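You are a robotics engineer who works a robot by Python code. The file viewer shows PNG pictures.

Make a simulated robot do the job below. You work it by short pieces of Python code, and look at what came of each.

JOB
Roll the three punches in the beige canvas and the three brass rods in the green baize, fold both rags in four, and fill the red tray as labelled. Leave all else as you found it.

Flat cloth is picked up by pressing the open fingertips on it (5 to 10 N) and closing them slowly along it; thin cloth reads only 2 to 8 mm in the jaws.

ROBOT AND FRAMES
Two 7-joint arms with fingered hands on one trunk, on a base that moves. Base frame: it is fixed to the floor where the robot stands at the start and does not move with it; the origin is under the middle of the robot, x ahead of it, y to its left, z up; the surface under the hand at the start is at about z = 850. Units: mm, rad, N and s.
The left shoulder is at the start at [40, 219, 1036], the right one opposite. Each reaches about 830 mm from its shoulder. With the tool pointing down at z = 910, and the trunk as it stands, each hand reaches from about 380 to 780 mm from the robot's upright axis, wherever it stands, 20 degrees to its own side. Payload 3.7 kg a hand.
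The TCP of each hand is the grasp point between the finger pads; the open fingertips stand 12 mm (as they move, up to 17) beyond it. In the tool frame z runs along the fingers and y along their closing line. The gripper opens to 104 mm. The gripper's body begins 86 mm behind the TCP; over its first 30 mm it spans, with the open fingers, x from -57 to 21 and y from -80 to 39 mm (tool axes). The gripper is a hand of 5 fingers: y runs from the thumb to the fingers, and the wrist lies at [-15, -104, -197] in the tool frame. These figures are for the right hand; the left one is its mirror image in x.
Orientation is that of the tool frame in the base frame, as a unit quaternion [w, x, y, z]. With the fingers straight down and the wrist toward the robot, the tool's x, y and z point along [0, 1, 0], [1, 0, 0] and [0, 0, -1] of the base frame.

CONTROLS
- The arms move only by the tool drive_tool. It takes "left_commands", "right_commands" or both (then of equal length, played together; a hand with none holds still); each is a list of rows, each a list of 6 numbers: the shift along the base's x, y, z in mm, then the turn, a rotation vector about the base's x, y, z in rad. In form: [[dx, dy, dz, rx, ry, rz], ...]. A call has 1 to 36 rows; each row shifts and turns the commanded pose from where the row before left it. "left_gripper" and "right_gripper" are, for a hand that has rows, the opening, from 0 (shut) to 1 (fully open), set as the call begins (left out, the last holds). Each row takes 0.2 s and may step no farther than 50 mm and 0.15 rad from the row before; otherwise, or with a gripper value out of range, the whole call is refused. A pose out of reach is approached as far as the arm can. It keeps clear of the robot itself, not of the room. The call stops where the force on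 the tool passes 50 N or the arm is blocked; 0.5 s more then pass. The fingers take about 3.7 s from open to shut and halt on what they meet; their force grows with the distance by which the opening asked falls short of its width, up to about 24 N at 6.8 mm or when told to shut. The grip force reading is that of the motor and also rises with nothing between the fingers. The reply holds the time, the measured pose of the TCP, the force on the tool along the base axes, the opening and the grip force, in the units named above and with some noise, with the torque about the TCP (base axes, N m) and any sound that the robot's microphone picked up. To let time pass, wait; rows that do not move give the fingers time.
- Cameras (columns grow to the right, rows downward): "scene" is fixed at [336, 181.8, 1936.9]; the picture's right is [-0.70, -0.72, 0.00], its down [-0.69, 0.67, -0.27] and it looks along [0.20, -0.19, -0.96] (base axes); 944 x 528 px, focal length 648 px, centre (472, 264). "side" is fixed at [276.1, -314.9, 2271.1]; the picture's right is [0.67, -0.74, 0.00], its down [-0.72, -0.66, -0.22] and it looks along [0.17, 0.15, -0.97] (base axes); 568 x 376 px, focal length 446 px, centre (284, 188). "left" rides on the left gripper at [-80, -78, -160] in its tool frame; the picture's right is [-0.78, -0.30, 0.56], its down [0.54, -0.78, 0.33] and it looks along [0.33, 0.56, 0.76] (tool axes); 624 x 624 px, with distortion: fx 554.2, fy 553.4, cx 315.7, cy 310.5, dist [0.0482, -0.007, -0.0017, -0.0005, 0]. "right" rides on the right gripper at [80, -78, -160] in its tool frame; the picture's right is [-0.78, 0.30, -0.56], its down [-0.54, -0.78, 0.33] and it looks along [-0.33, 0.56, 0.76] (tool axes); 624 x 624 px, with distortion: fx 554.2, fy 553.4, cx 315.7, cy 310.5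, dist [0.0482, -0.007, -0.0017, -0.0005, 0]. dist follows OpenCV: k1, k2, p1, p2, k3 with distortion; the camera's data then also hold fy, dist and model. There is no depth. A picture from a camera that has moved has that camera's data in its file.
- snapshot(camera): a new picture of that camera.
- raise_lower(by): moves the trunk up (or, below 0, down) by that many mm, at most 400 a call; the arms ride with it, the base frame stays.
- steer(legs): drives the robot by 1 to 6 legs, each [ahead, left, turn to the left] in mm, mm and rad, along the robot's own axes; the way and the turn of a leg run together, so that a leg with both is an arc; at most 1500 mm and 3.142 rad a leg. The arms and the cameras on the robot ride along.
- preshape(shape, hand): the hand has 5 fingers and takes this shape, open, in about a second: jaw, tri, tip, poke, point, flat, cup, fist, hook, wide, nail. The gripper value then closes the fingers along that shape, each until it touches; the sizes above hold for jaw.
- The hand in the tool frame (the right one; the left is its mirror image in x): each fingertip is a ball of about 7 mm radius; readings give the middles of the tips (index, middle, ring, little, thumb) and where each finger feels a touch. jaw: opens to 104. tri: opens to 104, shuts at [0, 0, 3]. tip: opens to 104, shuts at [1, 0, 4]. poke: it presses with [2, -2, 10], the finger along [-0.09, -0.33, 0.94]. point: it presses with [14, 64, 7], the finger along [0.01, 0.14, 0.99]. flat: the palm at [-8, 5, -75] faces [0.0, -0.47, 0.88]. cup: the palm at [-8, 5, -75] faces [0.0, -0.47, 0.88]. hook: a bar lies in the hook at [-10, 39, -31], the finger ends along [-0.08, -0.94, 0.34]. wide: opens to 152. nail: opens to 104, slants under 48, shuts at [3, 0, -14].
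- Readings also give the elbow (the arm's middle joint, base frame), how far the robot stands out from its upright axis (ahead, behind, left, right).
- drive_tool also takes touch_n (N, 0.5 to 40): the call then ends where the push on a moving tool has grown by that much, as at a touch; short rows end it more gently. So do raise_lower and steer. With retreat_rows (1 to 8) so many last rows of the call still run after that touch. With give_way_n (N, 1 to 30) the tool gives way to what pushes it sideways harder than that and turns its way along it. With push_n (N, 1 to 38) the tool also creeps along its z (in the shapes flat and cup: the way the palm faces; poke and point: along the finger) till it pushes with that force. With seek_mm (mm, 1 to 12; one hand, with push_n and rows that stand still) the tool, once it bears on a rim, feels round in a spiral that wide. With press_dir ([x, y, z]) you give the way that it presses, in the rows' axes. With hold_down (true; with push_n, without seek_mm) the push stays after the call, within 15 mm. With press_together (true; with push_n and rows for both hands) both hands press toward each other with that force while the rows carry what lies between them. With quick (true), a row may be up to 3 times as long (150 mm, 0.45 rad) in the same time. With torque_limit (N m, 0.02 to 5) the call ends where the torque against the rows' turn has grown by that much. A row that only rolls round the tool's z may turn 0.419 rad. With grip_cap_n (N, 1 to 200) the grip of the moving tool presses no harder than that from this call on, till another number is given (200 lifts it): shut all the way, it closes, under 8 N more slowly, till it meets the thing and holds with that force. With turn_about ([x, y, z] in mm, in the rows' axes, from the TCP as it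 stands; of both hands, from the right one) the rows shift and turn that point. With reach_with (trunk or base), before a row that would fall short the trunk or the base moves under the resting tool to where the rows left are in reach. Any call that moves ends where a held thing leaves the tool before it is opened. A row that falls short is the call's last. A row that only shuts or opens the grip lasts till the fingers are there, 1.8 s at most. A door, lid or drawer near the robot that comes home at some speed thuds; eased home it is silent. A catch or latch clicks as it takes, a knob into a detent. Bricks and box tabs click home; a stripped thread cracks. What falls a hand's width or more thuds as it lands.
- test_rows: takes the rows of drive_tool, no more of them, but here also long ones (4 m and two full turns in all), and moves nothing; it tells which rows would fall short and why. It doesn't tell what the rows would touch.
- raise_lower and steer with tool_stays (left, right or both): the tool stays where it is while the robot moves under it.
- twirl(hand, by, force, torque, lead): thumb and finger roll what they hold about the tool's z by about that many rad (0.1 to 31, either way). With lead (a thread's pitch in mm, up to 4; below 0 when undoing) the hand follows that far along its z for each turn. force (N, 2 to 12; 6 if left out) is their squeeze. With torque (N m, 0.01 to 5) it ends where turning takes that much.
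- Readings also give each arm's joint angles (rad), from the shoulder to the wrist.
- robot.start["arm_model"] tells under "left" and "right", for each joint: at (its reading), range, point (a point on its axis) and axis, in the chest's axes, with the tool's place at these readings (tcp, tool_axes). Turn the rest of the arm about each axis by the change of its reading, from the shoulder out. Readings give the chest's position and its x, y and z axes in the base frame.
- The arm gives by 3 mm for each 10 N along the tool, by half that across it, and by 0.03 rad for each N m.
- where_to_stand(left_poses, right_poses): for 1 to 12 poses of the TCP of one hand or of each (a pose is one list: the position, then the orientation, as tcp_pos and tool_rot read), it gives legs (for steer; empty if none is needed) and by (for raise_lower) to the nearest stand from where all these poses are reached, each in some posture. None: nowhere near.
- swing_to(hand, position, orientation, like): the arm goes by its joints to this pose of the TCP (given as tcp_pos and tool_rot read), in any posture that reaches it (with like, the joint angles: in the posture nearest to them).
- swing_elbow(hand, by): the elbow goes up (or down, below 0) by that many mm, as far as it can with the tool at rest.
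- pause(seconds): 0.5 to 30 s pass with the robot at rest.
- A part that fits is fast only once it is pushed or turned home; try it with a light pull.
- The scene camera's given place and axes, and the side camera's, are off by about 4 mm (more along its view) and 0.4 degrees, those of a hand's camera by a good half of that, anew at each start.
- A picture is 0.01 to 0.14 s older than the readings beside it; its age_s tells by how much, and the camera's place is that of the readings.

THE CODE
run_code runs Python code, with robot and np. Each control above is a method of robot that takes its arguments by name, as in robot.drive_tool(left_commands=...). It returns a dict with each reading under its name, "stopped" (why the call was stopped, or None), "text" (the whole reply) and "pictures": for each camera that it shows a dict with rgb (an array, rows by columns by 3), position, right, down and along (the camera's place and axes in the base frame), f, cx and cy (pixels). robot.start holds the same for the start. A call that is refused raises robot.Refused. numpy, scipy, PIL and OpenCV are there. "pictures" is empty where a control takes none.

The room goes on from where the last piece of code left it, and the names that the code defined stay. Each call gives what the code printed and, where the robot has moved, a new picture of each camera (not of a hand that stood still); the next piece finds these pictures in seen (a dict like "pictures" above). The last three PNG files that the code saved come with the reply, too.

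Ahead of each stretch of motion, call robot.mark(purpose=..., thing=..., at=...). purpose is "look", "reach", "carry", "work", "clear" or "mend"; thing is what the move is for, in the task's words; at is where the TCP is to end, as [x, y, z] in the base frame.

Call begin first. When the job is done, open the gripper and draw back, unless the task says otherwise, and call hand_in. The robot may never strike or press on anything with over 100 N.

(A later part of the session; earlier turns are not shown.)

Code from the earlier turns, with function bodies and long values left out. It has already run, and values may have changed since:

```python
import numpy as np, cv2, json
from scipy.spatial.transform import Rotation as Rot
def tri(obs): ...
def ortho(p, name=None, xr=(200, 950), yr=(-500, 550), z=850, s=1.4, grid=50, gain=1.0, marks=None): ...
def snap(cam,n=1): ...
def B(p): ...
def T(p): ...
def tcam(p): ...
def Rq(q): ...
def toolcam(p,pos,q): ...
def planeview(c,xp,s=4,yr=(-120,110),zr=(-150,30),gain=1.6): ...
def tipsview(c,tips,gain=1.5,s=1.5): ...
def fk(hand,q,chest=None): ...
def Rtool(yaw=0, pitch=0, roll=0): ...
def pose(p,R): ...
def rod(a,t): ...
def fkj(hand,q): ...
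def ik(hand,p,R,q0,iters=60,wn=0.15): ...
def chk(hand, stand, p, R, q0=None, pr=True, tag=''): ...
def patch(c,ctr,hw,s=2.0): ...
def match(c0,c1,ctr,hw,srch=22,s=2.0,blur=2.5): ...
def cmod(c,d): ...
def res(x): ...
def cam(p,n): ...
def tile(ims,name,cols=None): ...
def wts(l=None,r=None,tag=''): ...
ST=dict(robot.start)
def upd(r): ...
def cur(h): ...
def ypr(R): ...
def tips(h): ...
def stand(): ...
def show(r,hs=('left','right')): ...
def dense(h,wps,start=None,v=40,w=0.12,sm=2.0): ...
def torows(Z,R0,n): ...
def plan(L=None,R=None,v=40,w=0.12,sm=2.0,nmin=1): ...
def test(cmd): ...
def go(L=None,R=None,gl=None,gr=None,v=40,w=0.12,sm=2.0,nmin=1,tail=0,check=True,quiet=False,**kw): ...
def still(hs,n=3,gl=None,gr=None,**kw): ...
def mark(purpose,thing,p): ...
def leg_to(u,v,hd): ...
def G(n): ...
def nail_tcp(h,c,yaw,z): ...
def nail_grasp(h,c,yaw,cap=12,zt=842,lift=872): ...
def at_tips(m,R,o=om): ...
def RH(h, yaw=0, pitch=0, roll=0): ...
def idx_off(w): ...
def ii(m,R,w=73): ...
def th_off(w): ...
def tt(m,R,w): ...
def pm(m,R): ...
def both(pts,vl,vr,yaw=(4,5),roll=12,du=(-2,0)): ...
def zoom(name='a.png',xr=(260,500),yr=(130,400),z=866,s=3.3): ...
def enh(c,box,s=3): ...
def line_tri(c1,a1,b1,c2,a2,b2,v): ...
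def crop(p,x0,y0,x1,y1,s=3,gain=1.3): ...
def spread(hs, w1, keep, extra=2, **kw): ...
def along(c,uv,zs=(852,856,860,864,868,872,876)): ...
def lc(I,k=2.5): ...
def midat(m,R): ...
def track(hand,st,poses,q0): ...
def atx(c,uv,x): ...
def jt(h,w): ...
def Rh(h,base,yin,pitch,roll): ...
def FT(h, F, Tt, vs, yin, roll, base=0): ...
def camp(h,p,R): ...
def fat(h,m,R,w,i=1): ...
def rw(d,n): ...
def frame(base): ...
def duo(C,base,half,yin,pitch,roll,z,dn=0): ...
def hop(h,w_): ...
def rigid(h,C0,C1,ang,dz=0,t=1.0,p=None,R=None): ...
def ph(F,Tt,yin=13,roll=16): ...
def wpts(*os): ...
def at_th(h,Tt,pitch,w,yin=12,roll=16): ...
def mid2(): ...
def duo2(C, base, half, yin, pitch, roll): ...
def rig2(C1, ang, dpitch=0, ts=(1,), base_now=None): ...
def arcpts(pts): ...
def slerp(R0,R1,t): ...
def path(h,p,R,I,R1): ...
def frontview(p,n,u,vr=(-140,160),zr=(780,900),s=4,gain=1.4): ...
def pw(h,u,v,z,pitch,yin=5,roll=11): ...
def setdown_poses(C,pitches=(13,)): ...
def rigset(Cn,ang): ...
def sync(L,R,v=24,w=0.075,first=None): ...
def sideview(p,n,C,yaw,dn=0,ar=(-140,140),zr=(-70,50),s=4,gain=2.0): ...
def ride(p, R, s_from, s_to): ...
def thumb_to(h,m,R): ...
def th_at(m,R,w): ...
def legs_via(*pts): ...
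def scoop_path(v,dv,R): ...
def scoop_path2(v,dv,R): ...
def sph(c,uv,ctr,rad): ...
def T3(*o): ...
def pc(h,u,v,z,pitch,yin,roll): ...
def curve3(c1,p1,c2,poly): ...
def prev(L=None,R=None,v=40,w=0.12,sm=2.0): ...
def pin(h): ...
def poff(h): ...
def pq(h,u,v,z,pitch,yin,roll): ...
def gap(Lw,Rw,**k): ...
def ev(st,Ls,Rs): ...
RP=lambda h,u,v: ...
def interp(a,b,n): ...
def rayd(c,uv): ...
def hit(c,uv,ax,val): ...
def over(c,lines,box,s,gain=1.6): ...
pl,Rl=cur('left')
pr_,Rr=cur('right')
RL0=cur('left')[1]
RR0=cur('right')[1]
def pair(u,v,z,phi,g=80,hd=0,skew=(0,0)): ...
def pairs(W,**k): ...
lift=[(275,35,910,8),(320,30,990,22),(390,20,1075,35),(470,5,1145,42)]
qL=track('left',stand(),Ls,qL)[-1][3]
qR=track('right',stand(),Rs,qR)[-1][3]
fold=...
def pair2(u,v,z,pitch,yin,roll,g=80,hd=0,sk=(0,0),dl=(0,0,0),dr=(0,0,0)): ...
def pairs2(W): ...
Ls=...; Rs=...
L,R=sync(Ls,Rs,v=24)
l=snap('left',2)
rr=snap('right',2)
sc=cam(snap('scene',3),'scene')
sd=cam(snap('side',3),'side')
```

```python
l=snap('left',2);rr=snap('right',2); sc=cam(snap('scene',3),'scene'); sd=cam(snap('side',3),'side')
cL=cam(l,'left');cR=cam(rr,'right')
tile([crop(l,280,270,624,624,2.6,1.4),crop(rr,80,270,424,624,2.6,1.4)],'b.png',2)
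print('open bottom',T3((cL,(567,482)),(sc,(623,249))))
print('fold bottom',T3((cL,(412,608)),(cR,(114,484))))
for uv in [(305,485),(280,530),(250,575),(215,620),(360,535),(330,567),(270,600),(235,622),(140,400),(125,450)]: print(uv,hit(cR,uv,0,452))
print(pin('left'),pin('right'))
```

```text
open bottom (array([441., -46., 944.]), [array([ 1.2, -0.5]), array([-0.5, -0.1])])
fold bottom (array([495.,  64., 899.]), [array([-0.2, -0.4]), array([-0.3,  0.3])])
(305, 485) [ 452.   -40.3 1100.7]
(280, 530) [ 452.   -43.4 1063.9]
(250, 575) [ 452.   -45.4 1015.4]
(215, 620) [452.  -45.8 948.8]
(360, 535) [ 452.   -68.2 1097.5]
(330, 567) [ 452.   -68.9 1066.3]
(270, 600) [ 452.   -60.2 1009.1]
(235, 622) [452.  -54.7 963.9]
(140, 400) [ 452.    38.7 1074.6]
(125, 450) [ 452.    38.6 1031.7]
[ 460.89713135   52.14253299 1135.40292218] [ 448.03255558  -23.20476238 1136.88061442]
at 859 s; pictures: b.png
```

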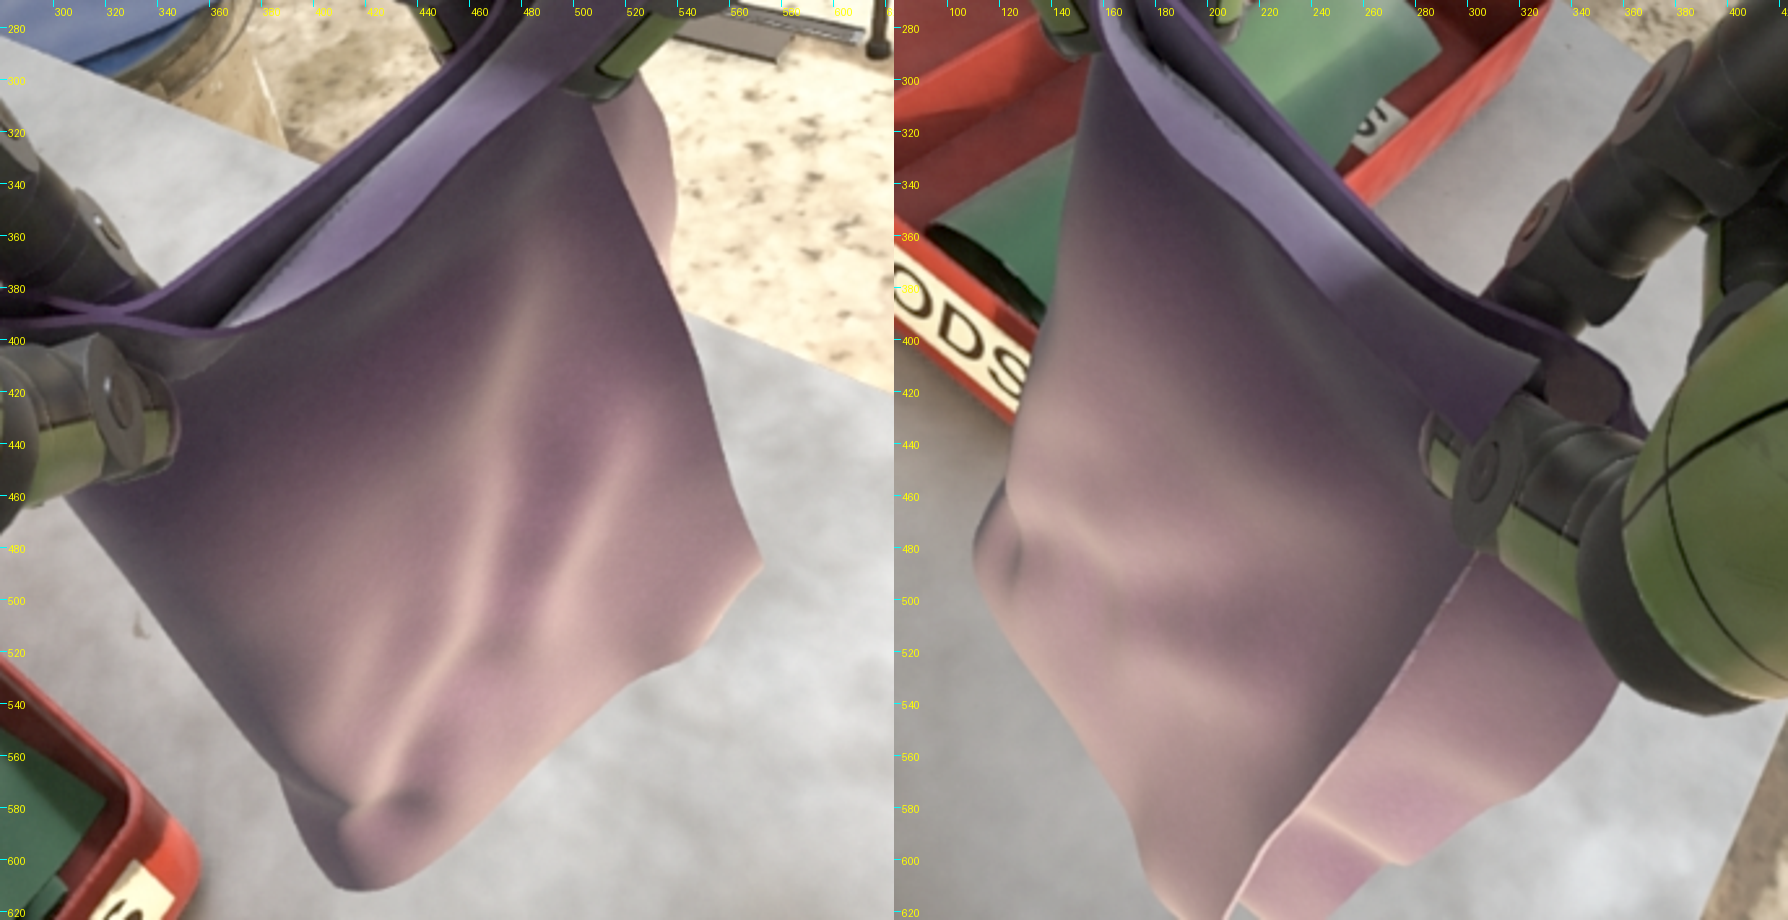

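```python
mark('carry','purple rag',(705,307,1160))
Ls,Rs=pairs2([(484,10,1162,14,26,17,77,-8)])
L,R=sync(Ls,Rs,v=20)
prev(L,R)
r=go(L,R)
legs=legs_via((47,262,0)); print(legs)
r=upd(robot.steer(legs=legs)); show(r)
print(pin('left'),pin('right'))
```

```text
left err 0.0 margin 0.69 elbows [[202, 347, 1103], [201, 363, 1127], [203, 360, 1151], [205, 352, 1169], [206, 350, 1178]]
right err 11.7 margin 0.02 elbows [[65, -238, 1370], [67, -237, 1368], [74, -232, 1362], [81, -227, 1355], [84, -226, 1351]]
cam dist [135, 134, 134, 133, 132, 131, 130, 130, 129] tcp dist [79, 79, 79, 79, 79, 79, 79, 79, 79]
t 859.7 stopped None stand [-173.   57.   -8. 1158.] {"left joints allow a turn about the tool's z of": [0.698, -1.571], "right joints allow a turn about the tool's z of": [0.0, -0.698]}
  left [ 487.9   49.4 1166.8] ypr [-34.1  13.8 -16.8] F [-1.4 -5.5  0. ] M [-0.02 -0.05  0.06] w 0.0 gf 11.9 el [ 209.  303. 1134.] q [ 1.43  0.27 -0.54  1.11  1.07 -1.41  0.14]
  right [ 480.9  -29.8 1163.1] ypr [18.2 14.4 17. ] F [0.2 5.3 0.3] M [ 0.04 -0.06 -0.05] w 8.4 gf 14.4 el [  78. -221. 1356.] q [ 2.29  0.1  -2.57  1.05  0.03  0.52  2.85]
[[205.0016169433536, 220.27664430214264, 0.14053690605725888]]
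t 862.0 stopped None stand [  45.  268.    0. 1158.] {}
  left [ 697.7  349.6 1168. ] ypr [-26.3  14.  -16.4] F [-1.1 -5.2 -0.5] M [-0.05 -0.13  0.09] w 0.0 gf 12.0 el [ 388.  565. 1133.] q [ 1.43  0.27 -0.55  1.11  1.07 -1.41  0.14]
  right [ 701.4  270.  1164.6] ypr [26.1 14.5 17.1] F [-0.2  4.5  0.6] M [ 0.02 -0.01 -0.03] w 8.4 gf 14.0 el [ 330.   27. 1357.] q [ 2.3   0.11 -2.57  1.06  0.03  0.52  2.85]
[ 699.30767454  348.62480334 1163.2276125 ] [ 699.48743114  271.50801616 1163.40067388]
at 862 s; pictures: scene, right, left, side
```

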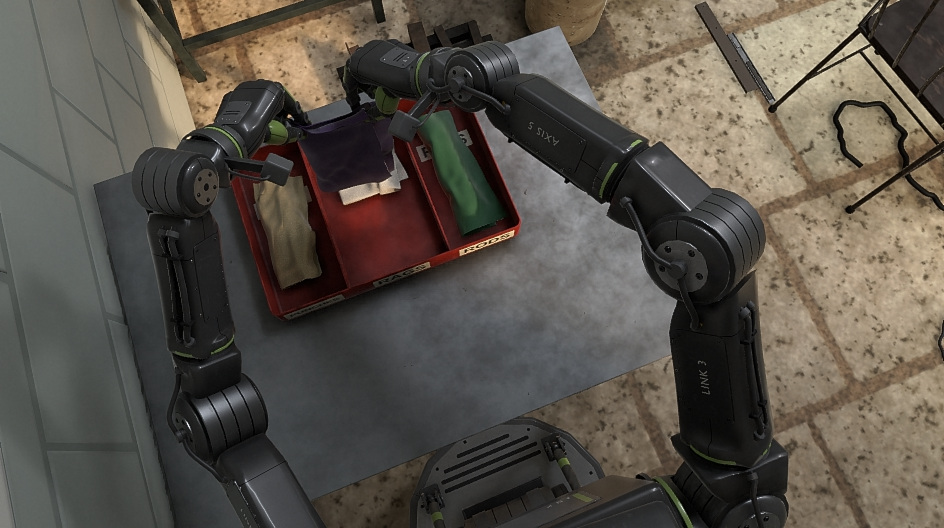

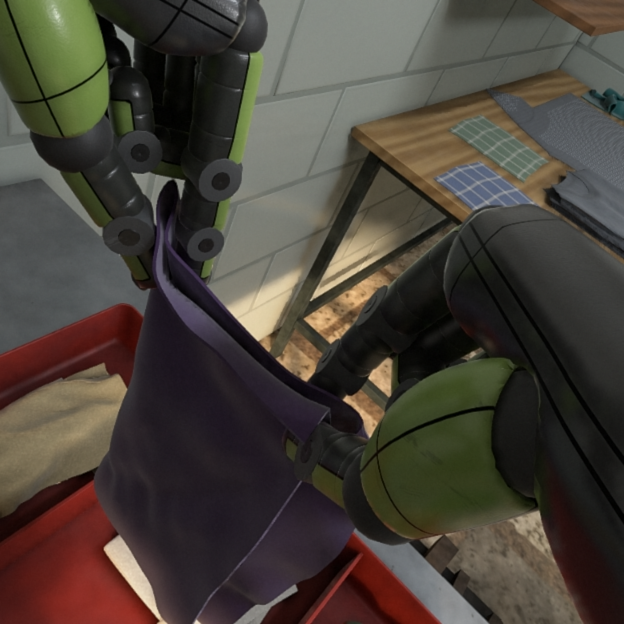

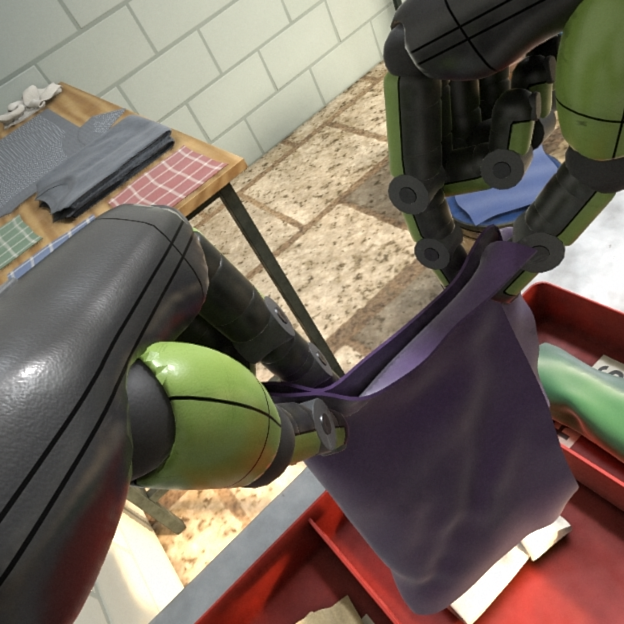

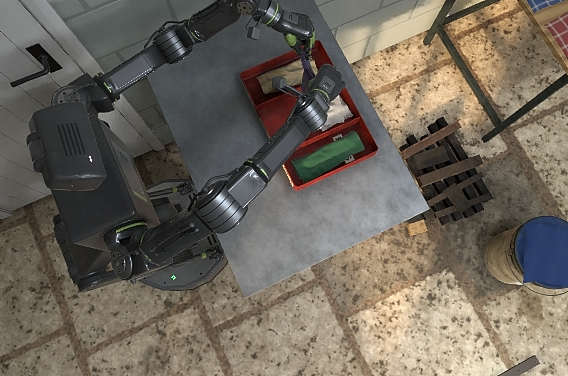

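```python
l=snap('left',2);rr=snap('right',2); sc=cam(snap('scene',3),'scene'); sd=cam(snap('side',3),'side')
cL=cam(l,'left');cR=cam(rr,'right')
tile([crop(l,280,270,624,624,2.6,1.8),crop(rr,60,270,404,624,2.6,1.8)],'b.png',2)
tile([crop(sc,280,90,440,230,6,2.0),crop(sd,270,30,370,130,8.4,1.8)],'a.png',2)
lay=[(703,308,1110,14,26,17,73),(690,308,1078,14,26,17,73),(655,308,1048,15,26,17,73),(612,308,1015,15,26,17,73),(570,308,978,14,27,17,73),(552,308,960,12,27,17,73)]
Ls,Rs=pairs2(lay); L,R=sync(Ls,Rs,v=16)
try: prev(L,R)
except Exception as e: print(e)
print(robot.test_rows(**plan(L,R,40,0.12,2.0,1))['text'])
```

```text
left err 0.0 margin 0.56 elbows [[389, 581, 1144], [379, 604, 1120], [349, 648, 1081], [314, 684, 1057], [291, 701, 1045]]
left elbow too near the wall/door
every row is in reach
left fingertips at the last pose, as now bent (base frame): [[643.0, 105.0, 961.0], [652.0, 140.0, 1015.0], [664.0, 153.0, 1017.0], [672.0, 163.0, 1018.0], [640.0, 118.0, 958.0]]
right fingertips at the last pose, as now bent (base frame): [[621.0, 44.0, 960.0], [605.0, 15.0, 1011.0], [604.0, -2.0, 1013.0], [603.0, -16.0, 1015.0], [607.0, 42.0, 958.0]]
at 868 s; pictures: scene, side, b.png, a.png
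```

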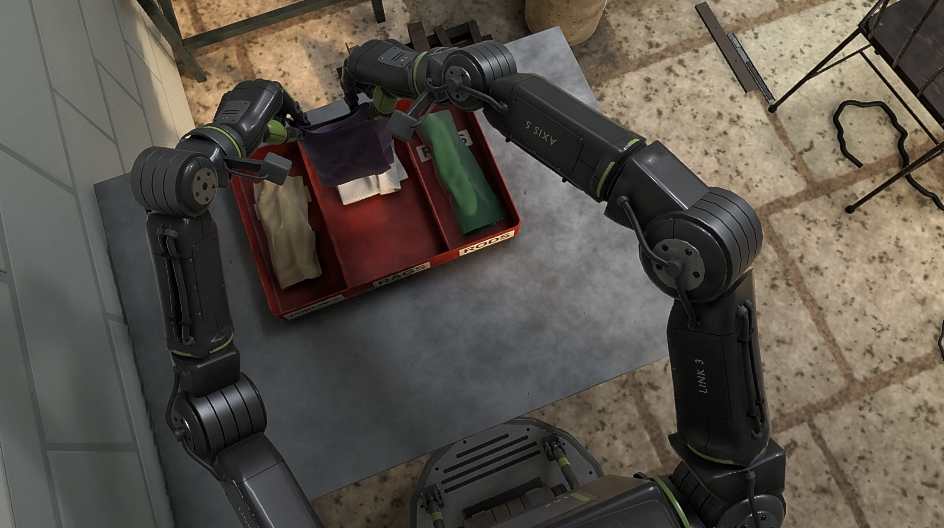

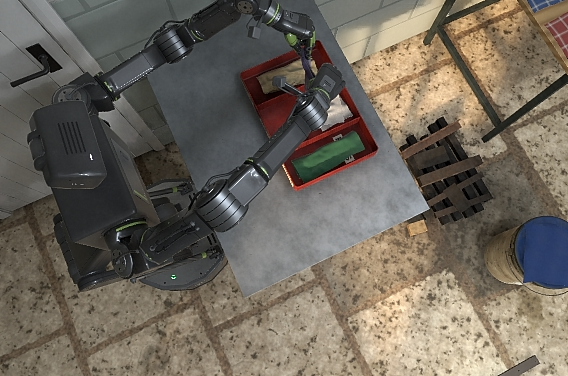

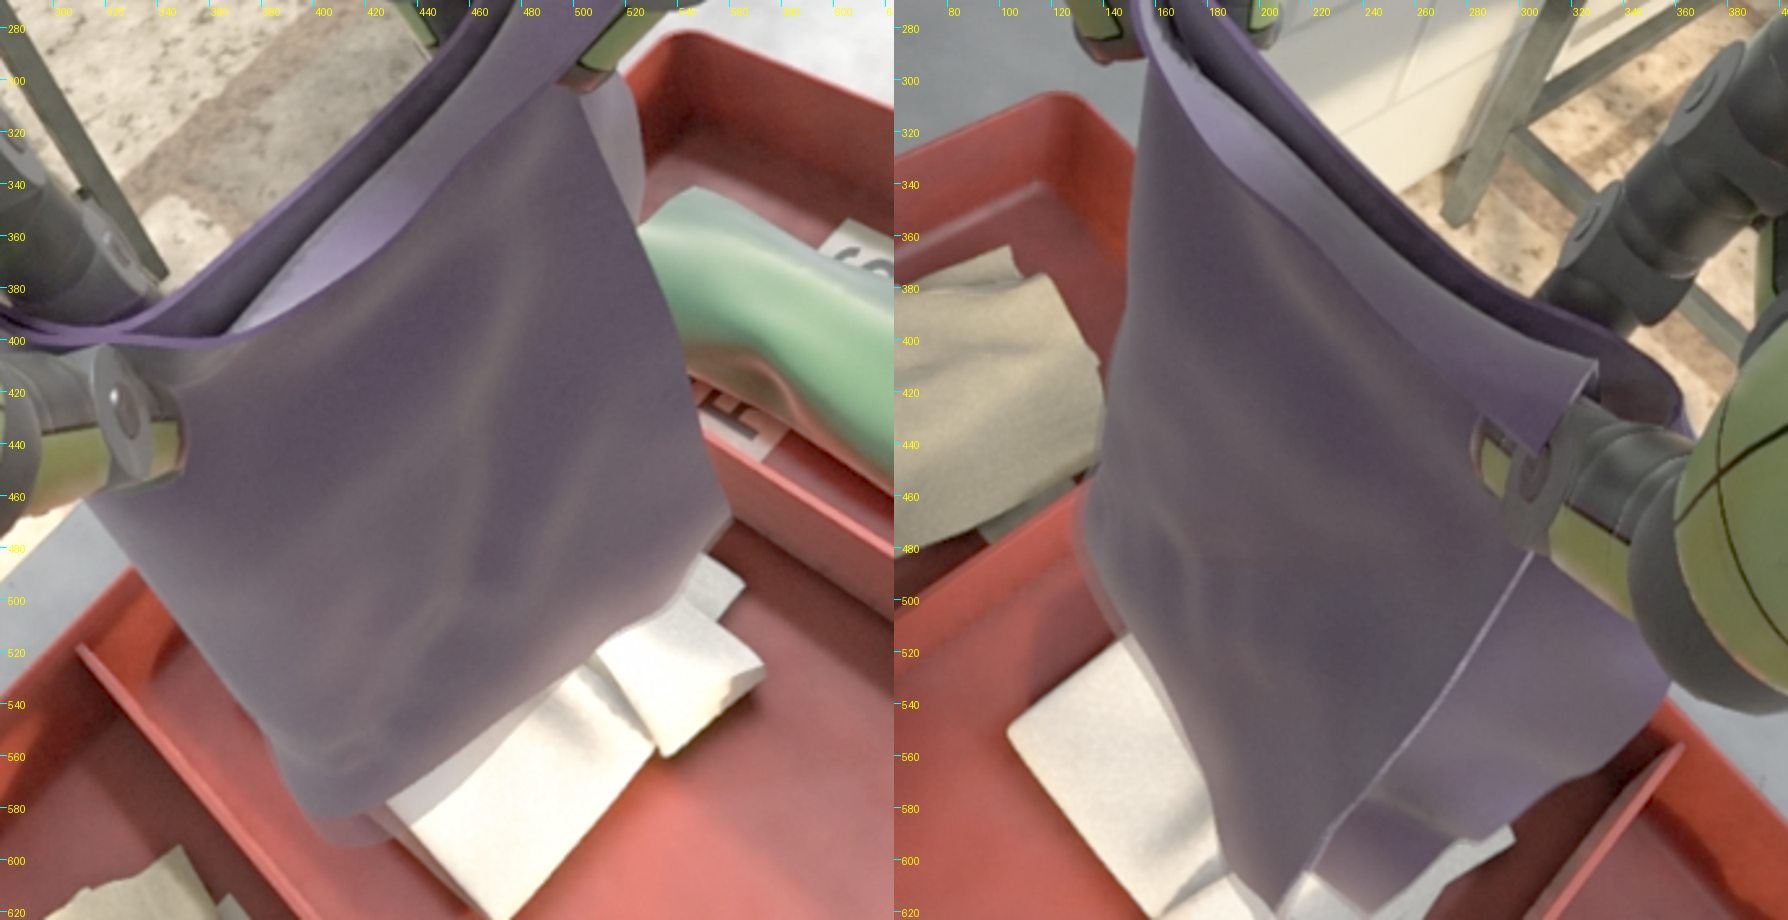

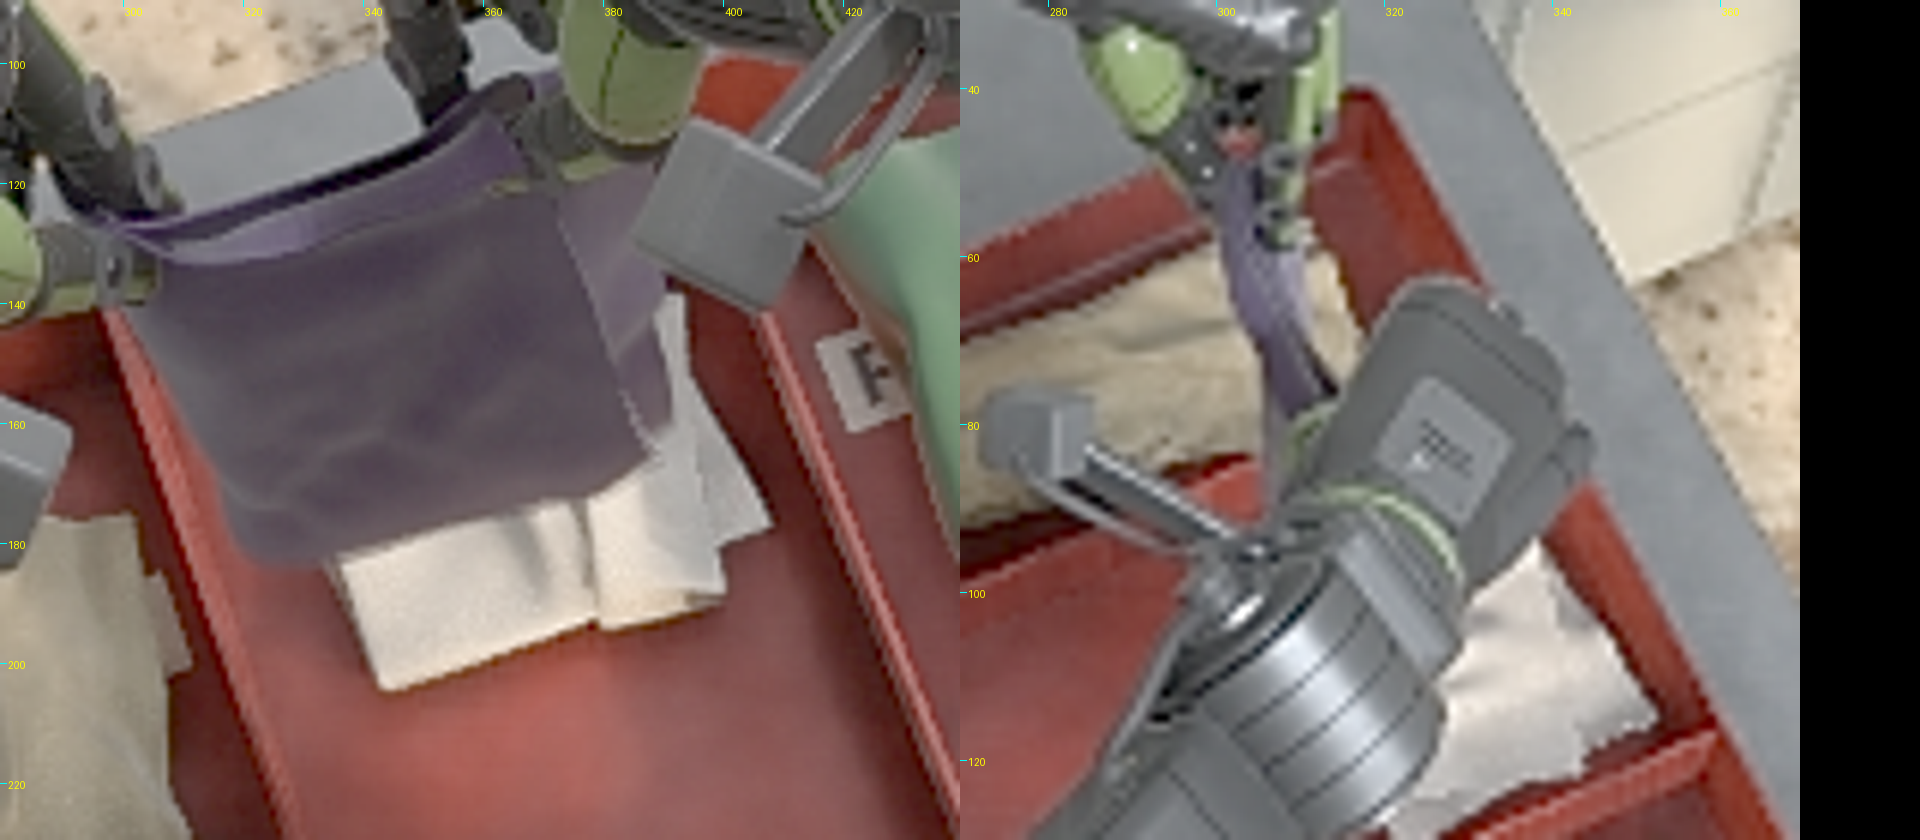

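```python
print(np.round(ST['right_fingertips']).tolist())
SP=np.array([[-11,-1,-37],[-28,-1,-38],[-43,-3,-42],[-11,25,-42],[-28,25,-42],[-43,18,-47],[-11,-14,-54],[-28,-14,-54],[-43,-14,-56]],float)
def clr(h,p,R,top=900):
    S=SP*([1,1,1] if h=='right' else [-1,1,1]); W=S@R.T+p; o=[]
    for v0,v1 in ((206,212),(383,389)):
        dv=np.maximum(np.maximum(v0-W[:,1],W[:,1]-v1),0); dz=np.maximum(W[:,2]-top,0); o.append(np.hypot(dv,dz).min()-9)
    du=np.maximum(np.maximum(550-W[:,0],W[:,0]-557),0); o.append(np.hypot(du,np.maximum(W[:,2]-905,0)).min()-9)
    return int(min(o))
qL=np.array(ST['left_joint angles']); qR=np.array(ST['right_joint angles'])
def rep(W,st=None):
    Ls,Rs=pairs2(W); st=st or stand()
    tl=track('left',st,Ls,qL); tr=track('right',st,Rs,qR)
    print(' Lel',[np.round(t[2][1:]).astype(int).tolist() for t in tl],'mg',round(min(t[1] for t in tl),2),round(min(t[1] for t in tr),2))
    print(' cams',[int(np.linalg.norm(camp('left',*a)-camp('right',*b))) for a,b in zip(Ls,Rs)],'clr',[(clr('left',*a),clr('right',*b)) for a,b in zip(Ls,Rs)][-3:])
for dl,dr in [((0,-10,-7),(0,4,3)),((0,-8,-10),(0,8,2)),((0,-14,-6),(0,10,0))]:
    k=dict(g=73,dl=dl,dr=dr); print(dl,dr)
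    rep([(712,306,1090,14,26,17,k),(636,306,1040,15,26,17,k),(600,306,1005,15,26,17,k),(576,306,955,14,26,17,k),(635,306,940,10,26,17,k),(665,306,912,8,26,17,k),(682,306,888,8,26,17,k)])
```

```text
[[2.0, 6.0, 2.0], [-8.0, -2.0, -59.0], [-25.0, -5.0, -65.0], [-38.0, -6.0, -71.0], [2.0, -9.0, 1.0]]
(0, -10, -7) (0, 4, 3)
 Lel [[580, 1099], [637, 1061], [661, 1050], [674, 1032], [647, 1044], [628, 1042], [616, 1035]] mg 0.52 0.06
 cams [100, 102, 102, 100, 92, 87, 87] clr [(67, 56), (40, 28), (16, 5)]
(0, -8, -10) (0, 8, 2)
 Lel [[579, 1103], [636, 1066], [660, 1056], [673, 1038], [646, 1050], [626, 1047], [615, 1040]] mg 0.52 0.08
 cams [102, 104, 104, 102, 92, 88, 88] clr [(69, 57), (42, 29), (18, 6)]
(0, -14, -6) (0, 10, 0)
 Lel [[580, 1098], [636, 1063], [661, 1053], [674, 1035], [647, 1047], [629, 1044], [617, 1037]] mg 0.51 0.08
 cams [98, 100, 100, 98, 89, 84, 84] clr [(67, 59), (39, 32), (16, 9)]
at 868 s; pictures: none, as the robot has not moved
```

```python
K=dict(g=73,dl=(0,-13,-6),dr=(0,10,0))
mark('work','purple rag',(576,306,955))
Ls,Rs=pairs2([(712,306,1110,14,26,17,K),(708,306,1086,14,26,17,K),(680,306,1064,14,26,17,K),(640,306,1040,15,26,17,K)])
Ls=[x+(-n,) for x,n in zip(Ls,(6,3,3,4))]; Rs=[x+(-n,) for x,n in zip(Rs,(6,3,3,4))]
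prev(Ls,Rs); gap(Ls,Rs)
r=go(Ls,Rs)
def look():
    global cL,cR,sc,sd,l,rr
    l=snap('left',2);rr=snap('right',2); sc=cam(snap('scene',3),'scene'); sd=cam(snap('side',3),'side')
    cL=cam(l,'left');cR=cam(rr,'right')
    tile([crop(l,0,0,624,624,1.5,1.7),crop(rr,0,0,624,624,1.5,1.7)],'b.png',2)
    tile([ortho(c,None,xr=(540,860),yr=(170,430),z=858,s=3,grid=20,gain=1.6) for c in (sc,sd)],'a.png',2)
look(); print(pin('left'),pin('right'))
```

```text
left err 0.0 margin 0.66 elbows [[389, 581, 1144], [383, 600, 1146], [379, 609, 1140], [363, 638, 1126], [348, 662, 1117]]
right err 0.0 margin 0.04 elbows [[337, 19, 1354], [359, 4, 1317], [375, -5, 1284], [362, -21, 1303], [350, -34, 1318]]
cam dist [130, 124, 113, 102, 100, 100, 100, 102, 102] tcp dist [79, 78, 76, 74, 74, 74, 74, 74, 74]
pinch gap [77, 76, 75, 74, 73, 73, 73, 73, 73, 73, 73, 73]
t 873.9 stopped None stand [  45.  268.    0. 1158.] {"left joints allow a turn about the tool's z of": [2.094, -2.443], "right joints allow a turn about the tool's z of": [0.175, -1.222]}
  left [ 638.8  344.1 1043.4] ypr [-13.   15.  -11.3] F [-0.5 -0.9 -0.1] M [-0.01 -0.07  0.05] w 0.0 gf 5.6 el [ 345.  604. 1026.] q [ 1.05  0.41 -0.66  1.73  0.7  -1.4   0.62]
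  right [ 642.9  269.5 1040.3] ypr [36.1 14.9 16.8] F [-0.3  0.3  0.2] M [ 0.02 -0.02 -0.02] w 8.4 gf 14.0 el [ 348.  -40. 1309.] q [ 2.13  0.34 -2.4   1.44 -0.16  0.24  2.66]
[ 639.92903656  345.20047688 1038.91768692] [ 640.51224733  270.31495761 1039.04380335]
at 874 s; pictures: scene, right, left, side, b.png, a.png
```

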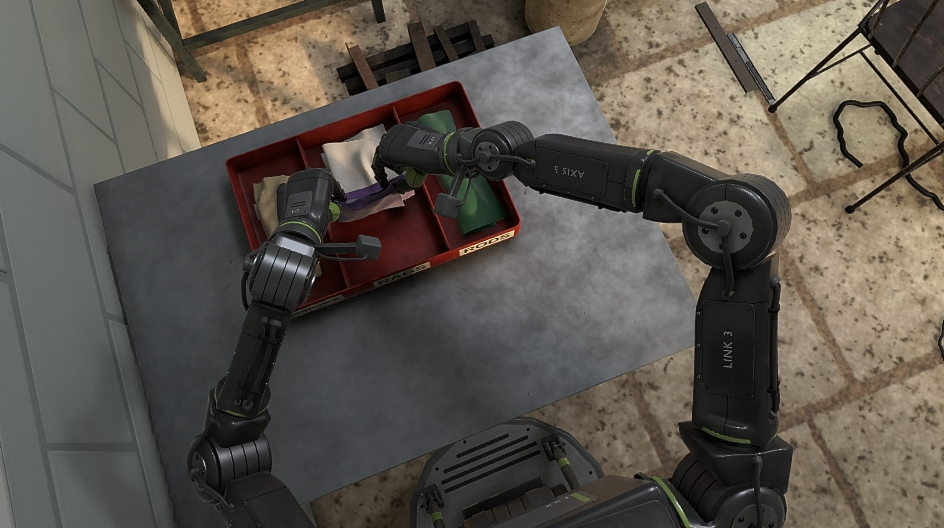

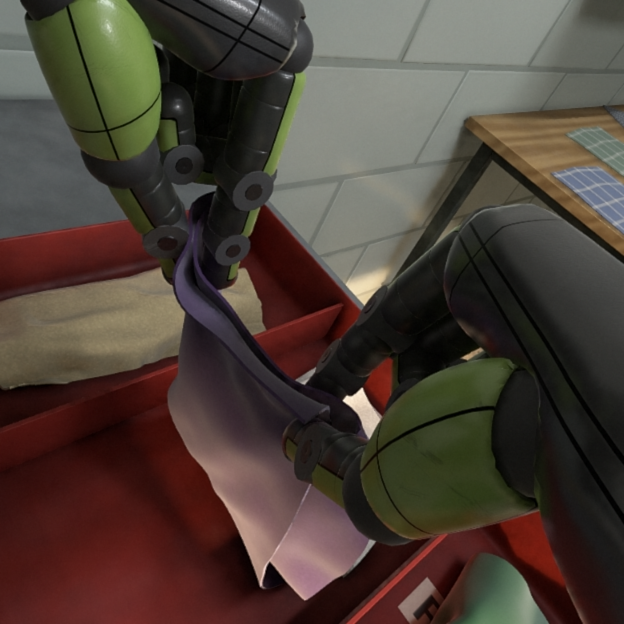

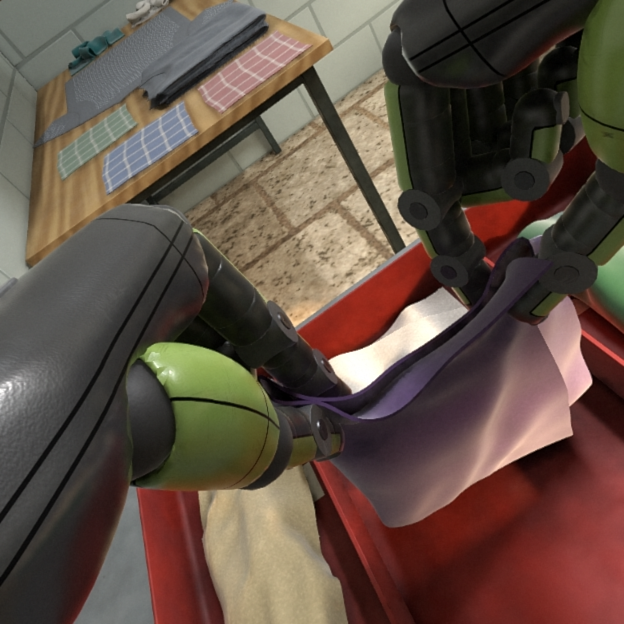

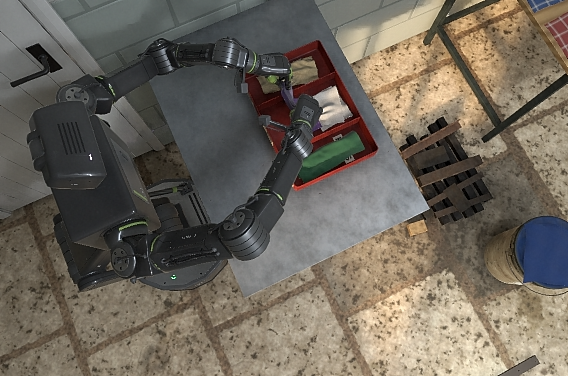

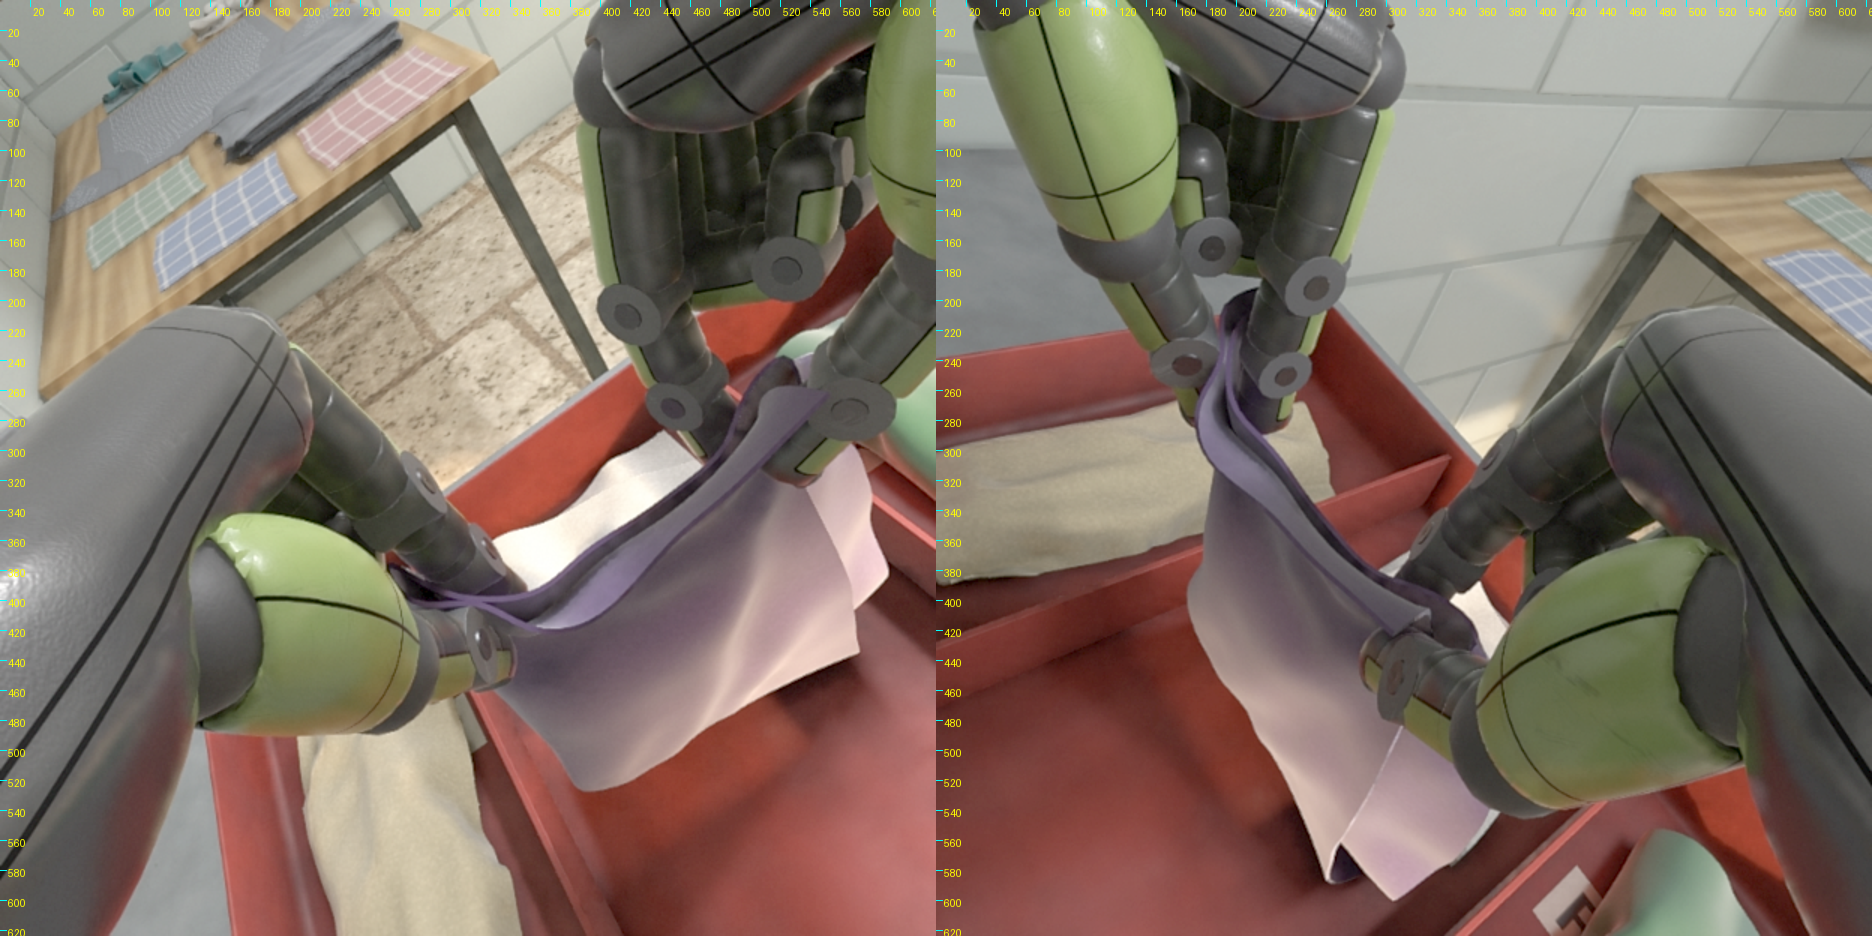

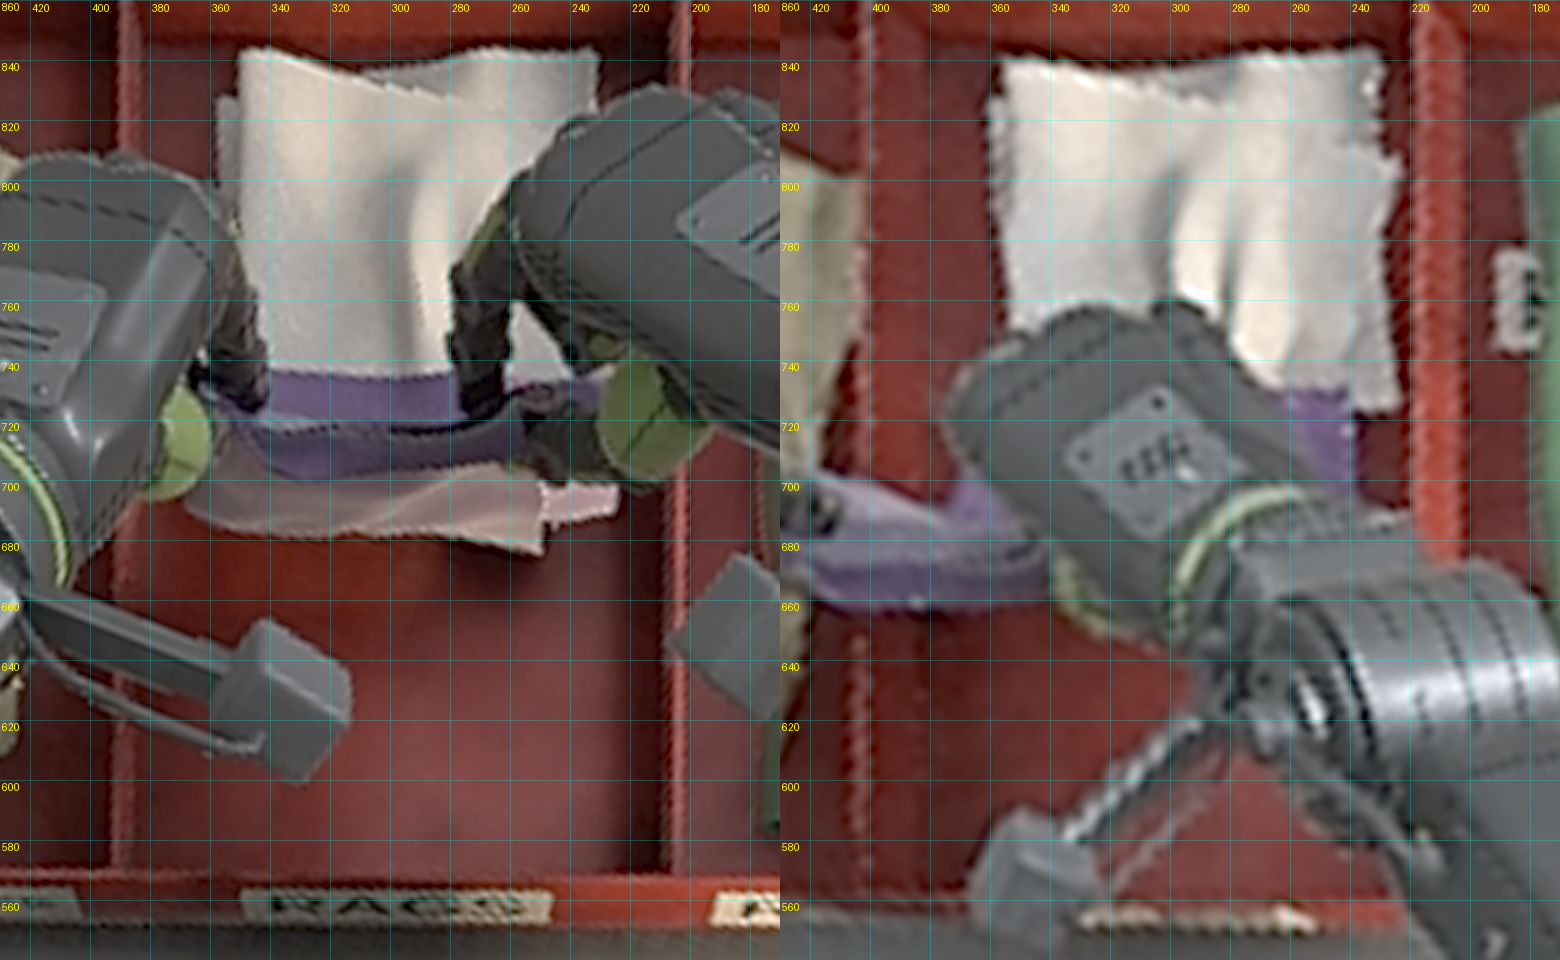

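```python
print(ST['left_fingertips'],ST['right_fingertips'])
print(tips('left')[[0,4]].round(),np.linalg.norm(tips('left')[0]-tips('left')[4]))
tile([crop(l,240,330,400,490,5.5,2.0),crop(rr,130,170,290,330,5.5,2.0)],'b.png',2)
print(T3((cL,(572,435)),(cR,(263,585))),T3((cL,(592,381)),(cR,(305,598))))
```

```text
[[-2.2, 5.0, 3.7], [8.6, -3.5, -58.6], [24.6, -4.2, -65.8], [36.9, -6.0, -70.3], [6.7, -5.6, 4.7]] [[2.0, 5.2, 1.5], [-8.4, -2.5, -59.0], [-25.0, -4.6, -65.4], [-37.5, -6.4, -70.7], [1.5, -8.7, 1.3]]
[[ 644.  340. 1042.]
 [ 636.  350. 1036.]] 13.876959321119344
(array([678., 247., 854.]), [array([-5. , -4.9]), array([-5. ,  4.8])]) (array([676., 226., 894.]), [array([-4.3, -3.9]), array([-4.1,  4.3])])
at 874 s; pictures: b.png
```

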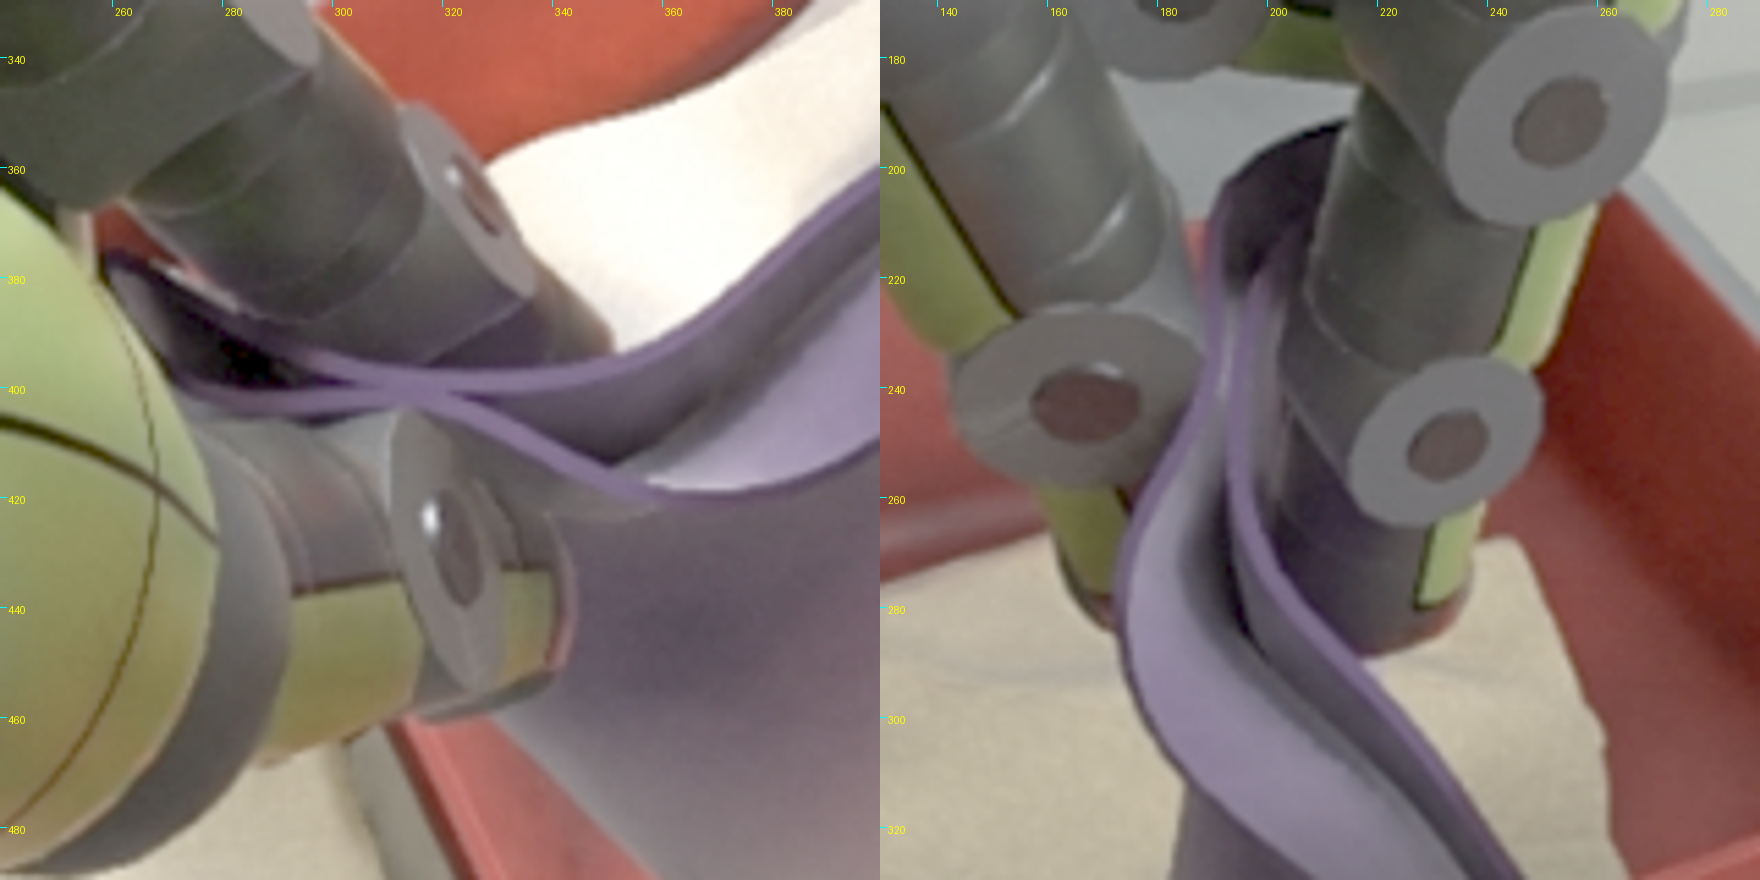

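```python
Ls,Rs=pairs2([(614,306,1033,15,26,17,K),(588,306,1018,16,26,17,K)])
L,R=sync(Ls,Rs,v=9)
try: prev(L,R)
except RuntimeError as e: print(e)
r=go(L,R)
look(); print(pin('left'),pin('right'))
```

```text
left err 0.0 margin 0.53 elbows [[349, 623, 1044], [346, 646, 1070], [340, 664, 1087], [333, 676, 1095], [329, 683, 1101]]
right err 0.0 margin 0.08 elbows [[351, -32, 1317], [347, -34, 1322], [341, -41, 1328], [339, -50, 1327], [338, -57, 1324]]
cam dist [103, 103, 102, 101, 101, 101, 102, 103, 103] tcp dist [74, 74, 74, 73, 72, 72, 72, 72, 72]
t 876.1 stopped None stand [  45.  268.    0. 1158.] {"left joints allow a turn about the tool's z of": [3.491, -0.873], "right joints allow a turn about the tool's z of": [0.175, -1.92]}
  left [ 586.4  342.1 1023.2] ypr [-13.   16.  -11.1] F [-0.4 -0.6 -0.3] M [-0.   -0.08  0.05] w 0.0 gf 5.6 el [ 321.  626. 1003.] q [ 0.94  0.48 -0.68  1.97  0.64 -1.44  0.74]
  right [ 590.7  268.3 1018.7] ypr [35.9 16.  17.1] F [-0.4  0.4  0.3] M [-0.02 -0.03 -0.04] w 8.4 gf 14.3 el [ 334.  -62. 1319.] q [ 2.19  0.4  -2.44  1.71 -0.16  0.04  2.65]
[ 587.65653097  343.27625613 1018.73980977] [ 588.31880718  269.12150084 1017.42724182]
at 877 s; pictures: scene, right, left, side, b.png, a.png
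```

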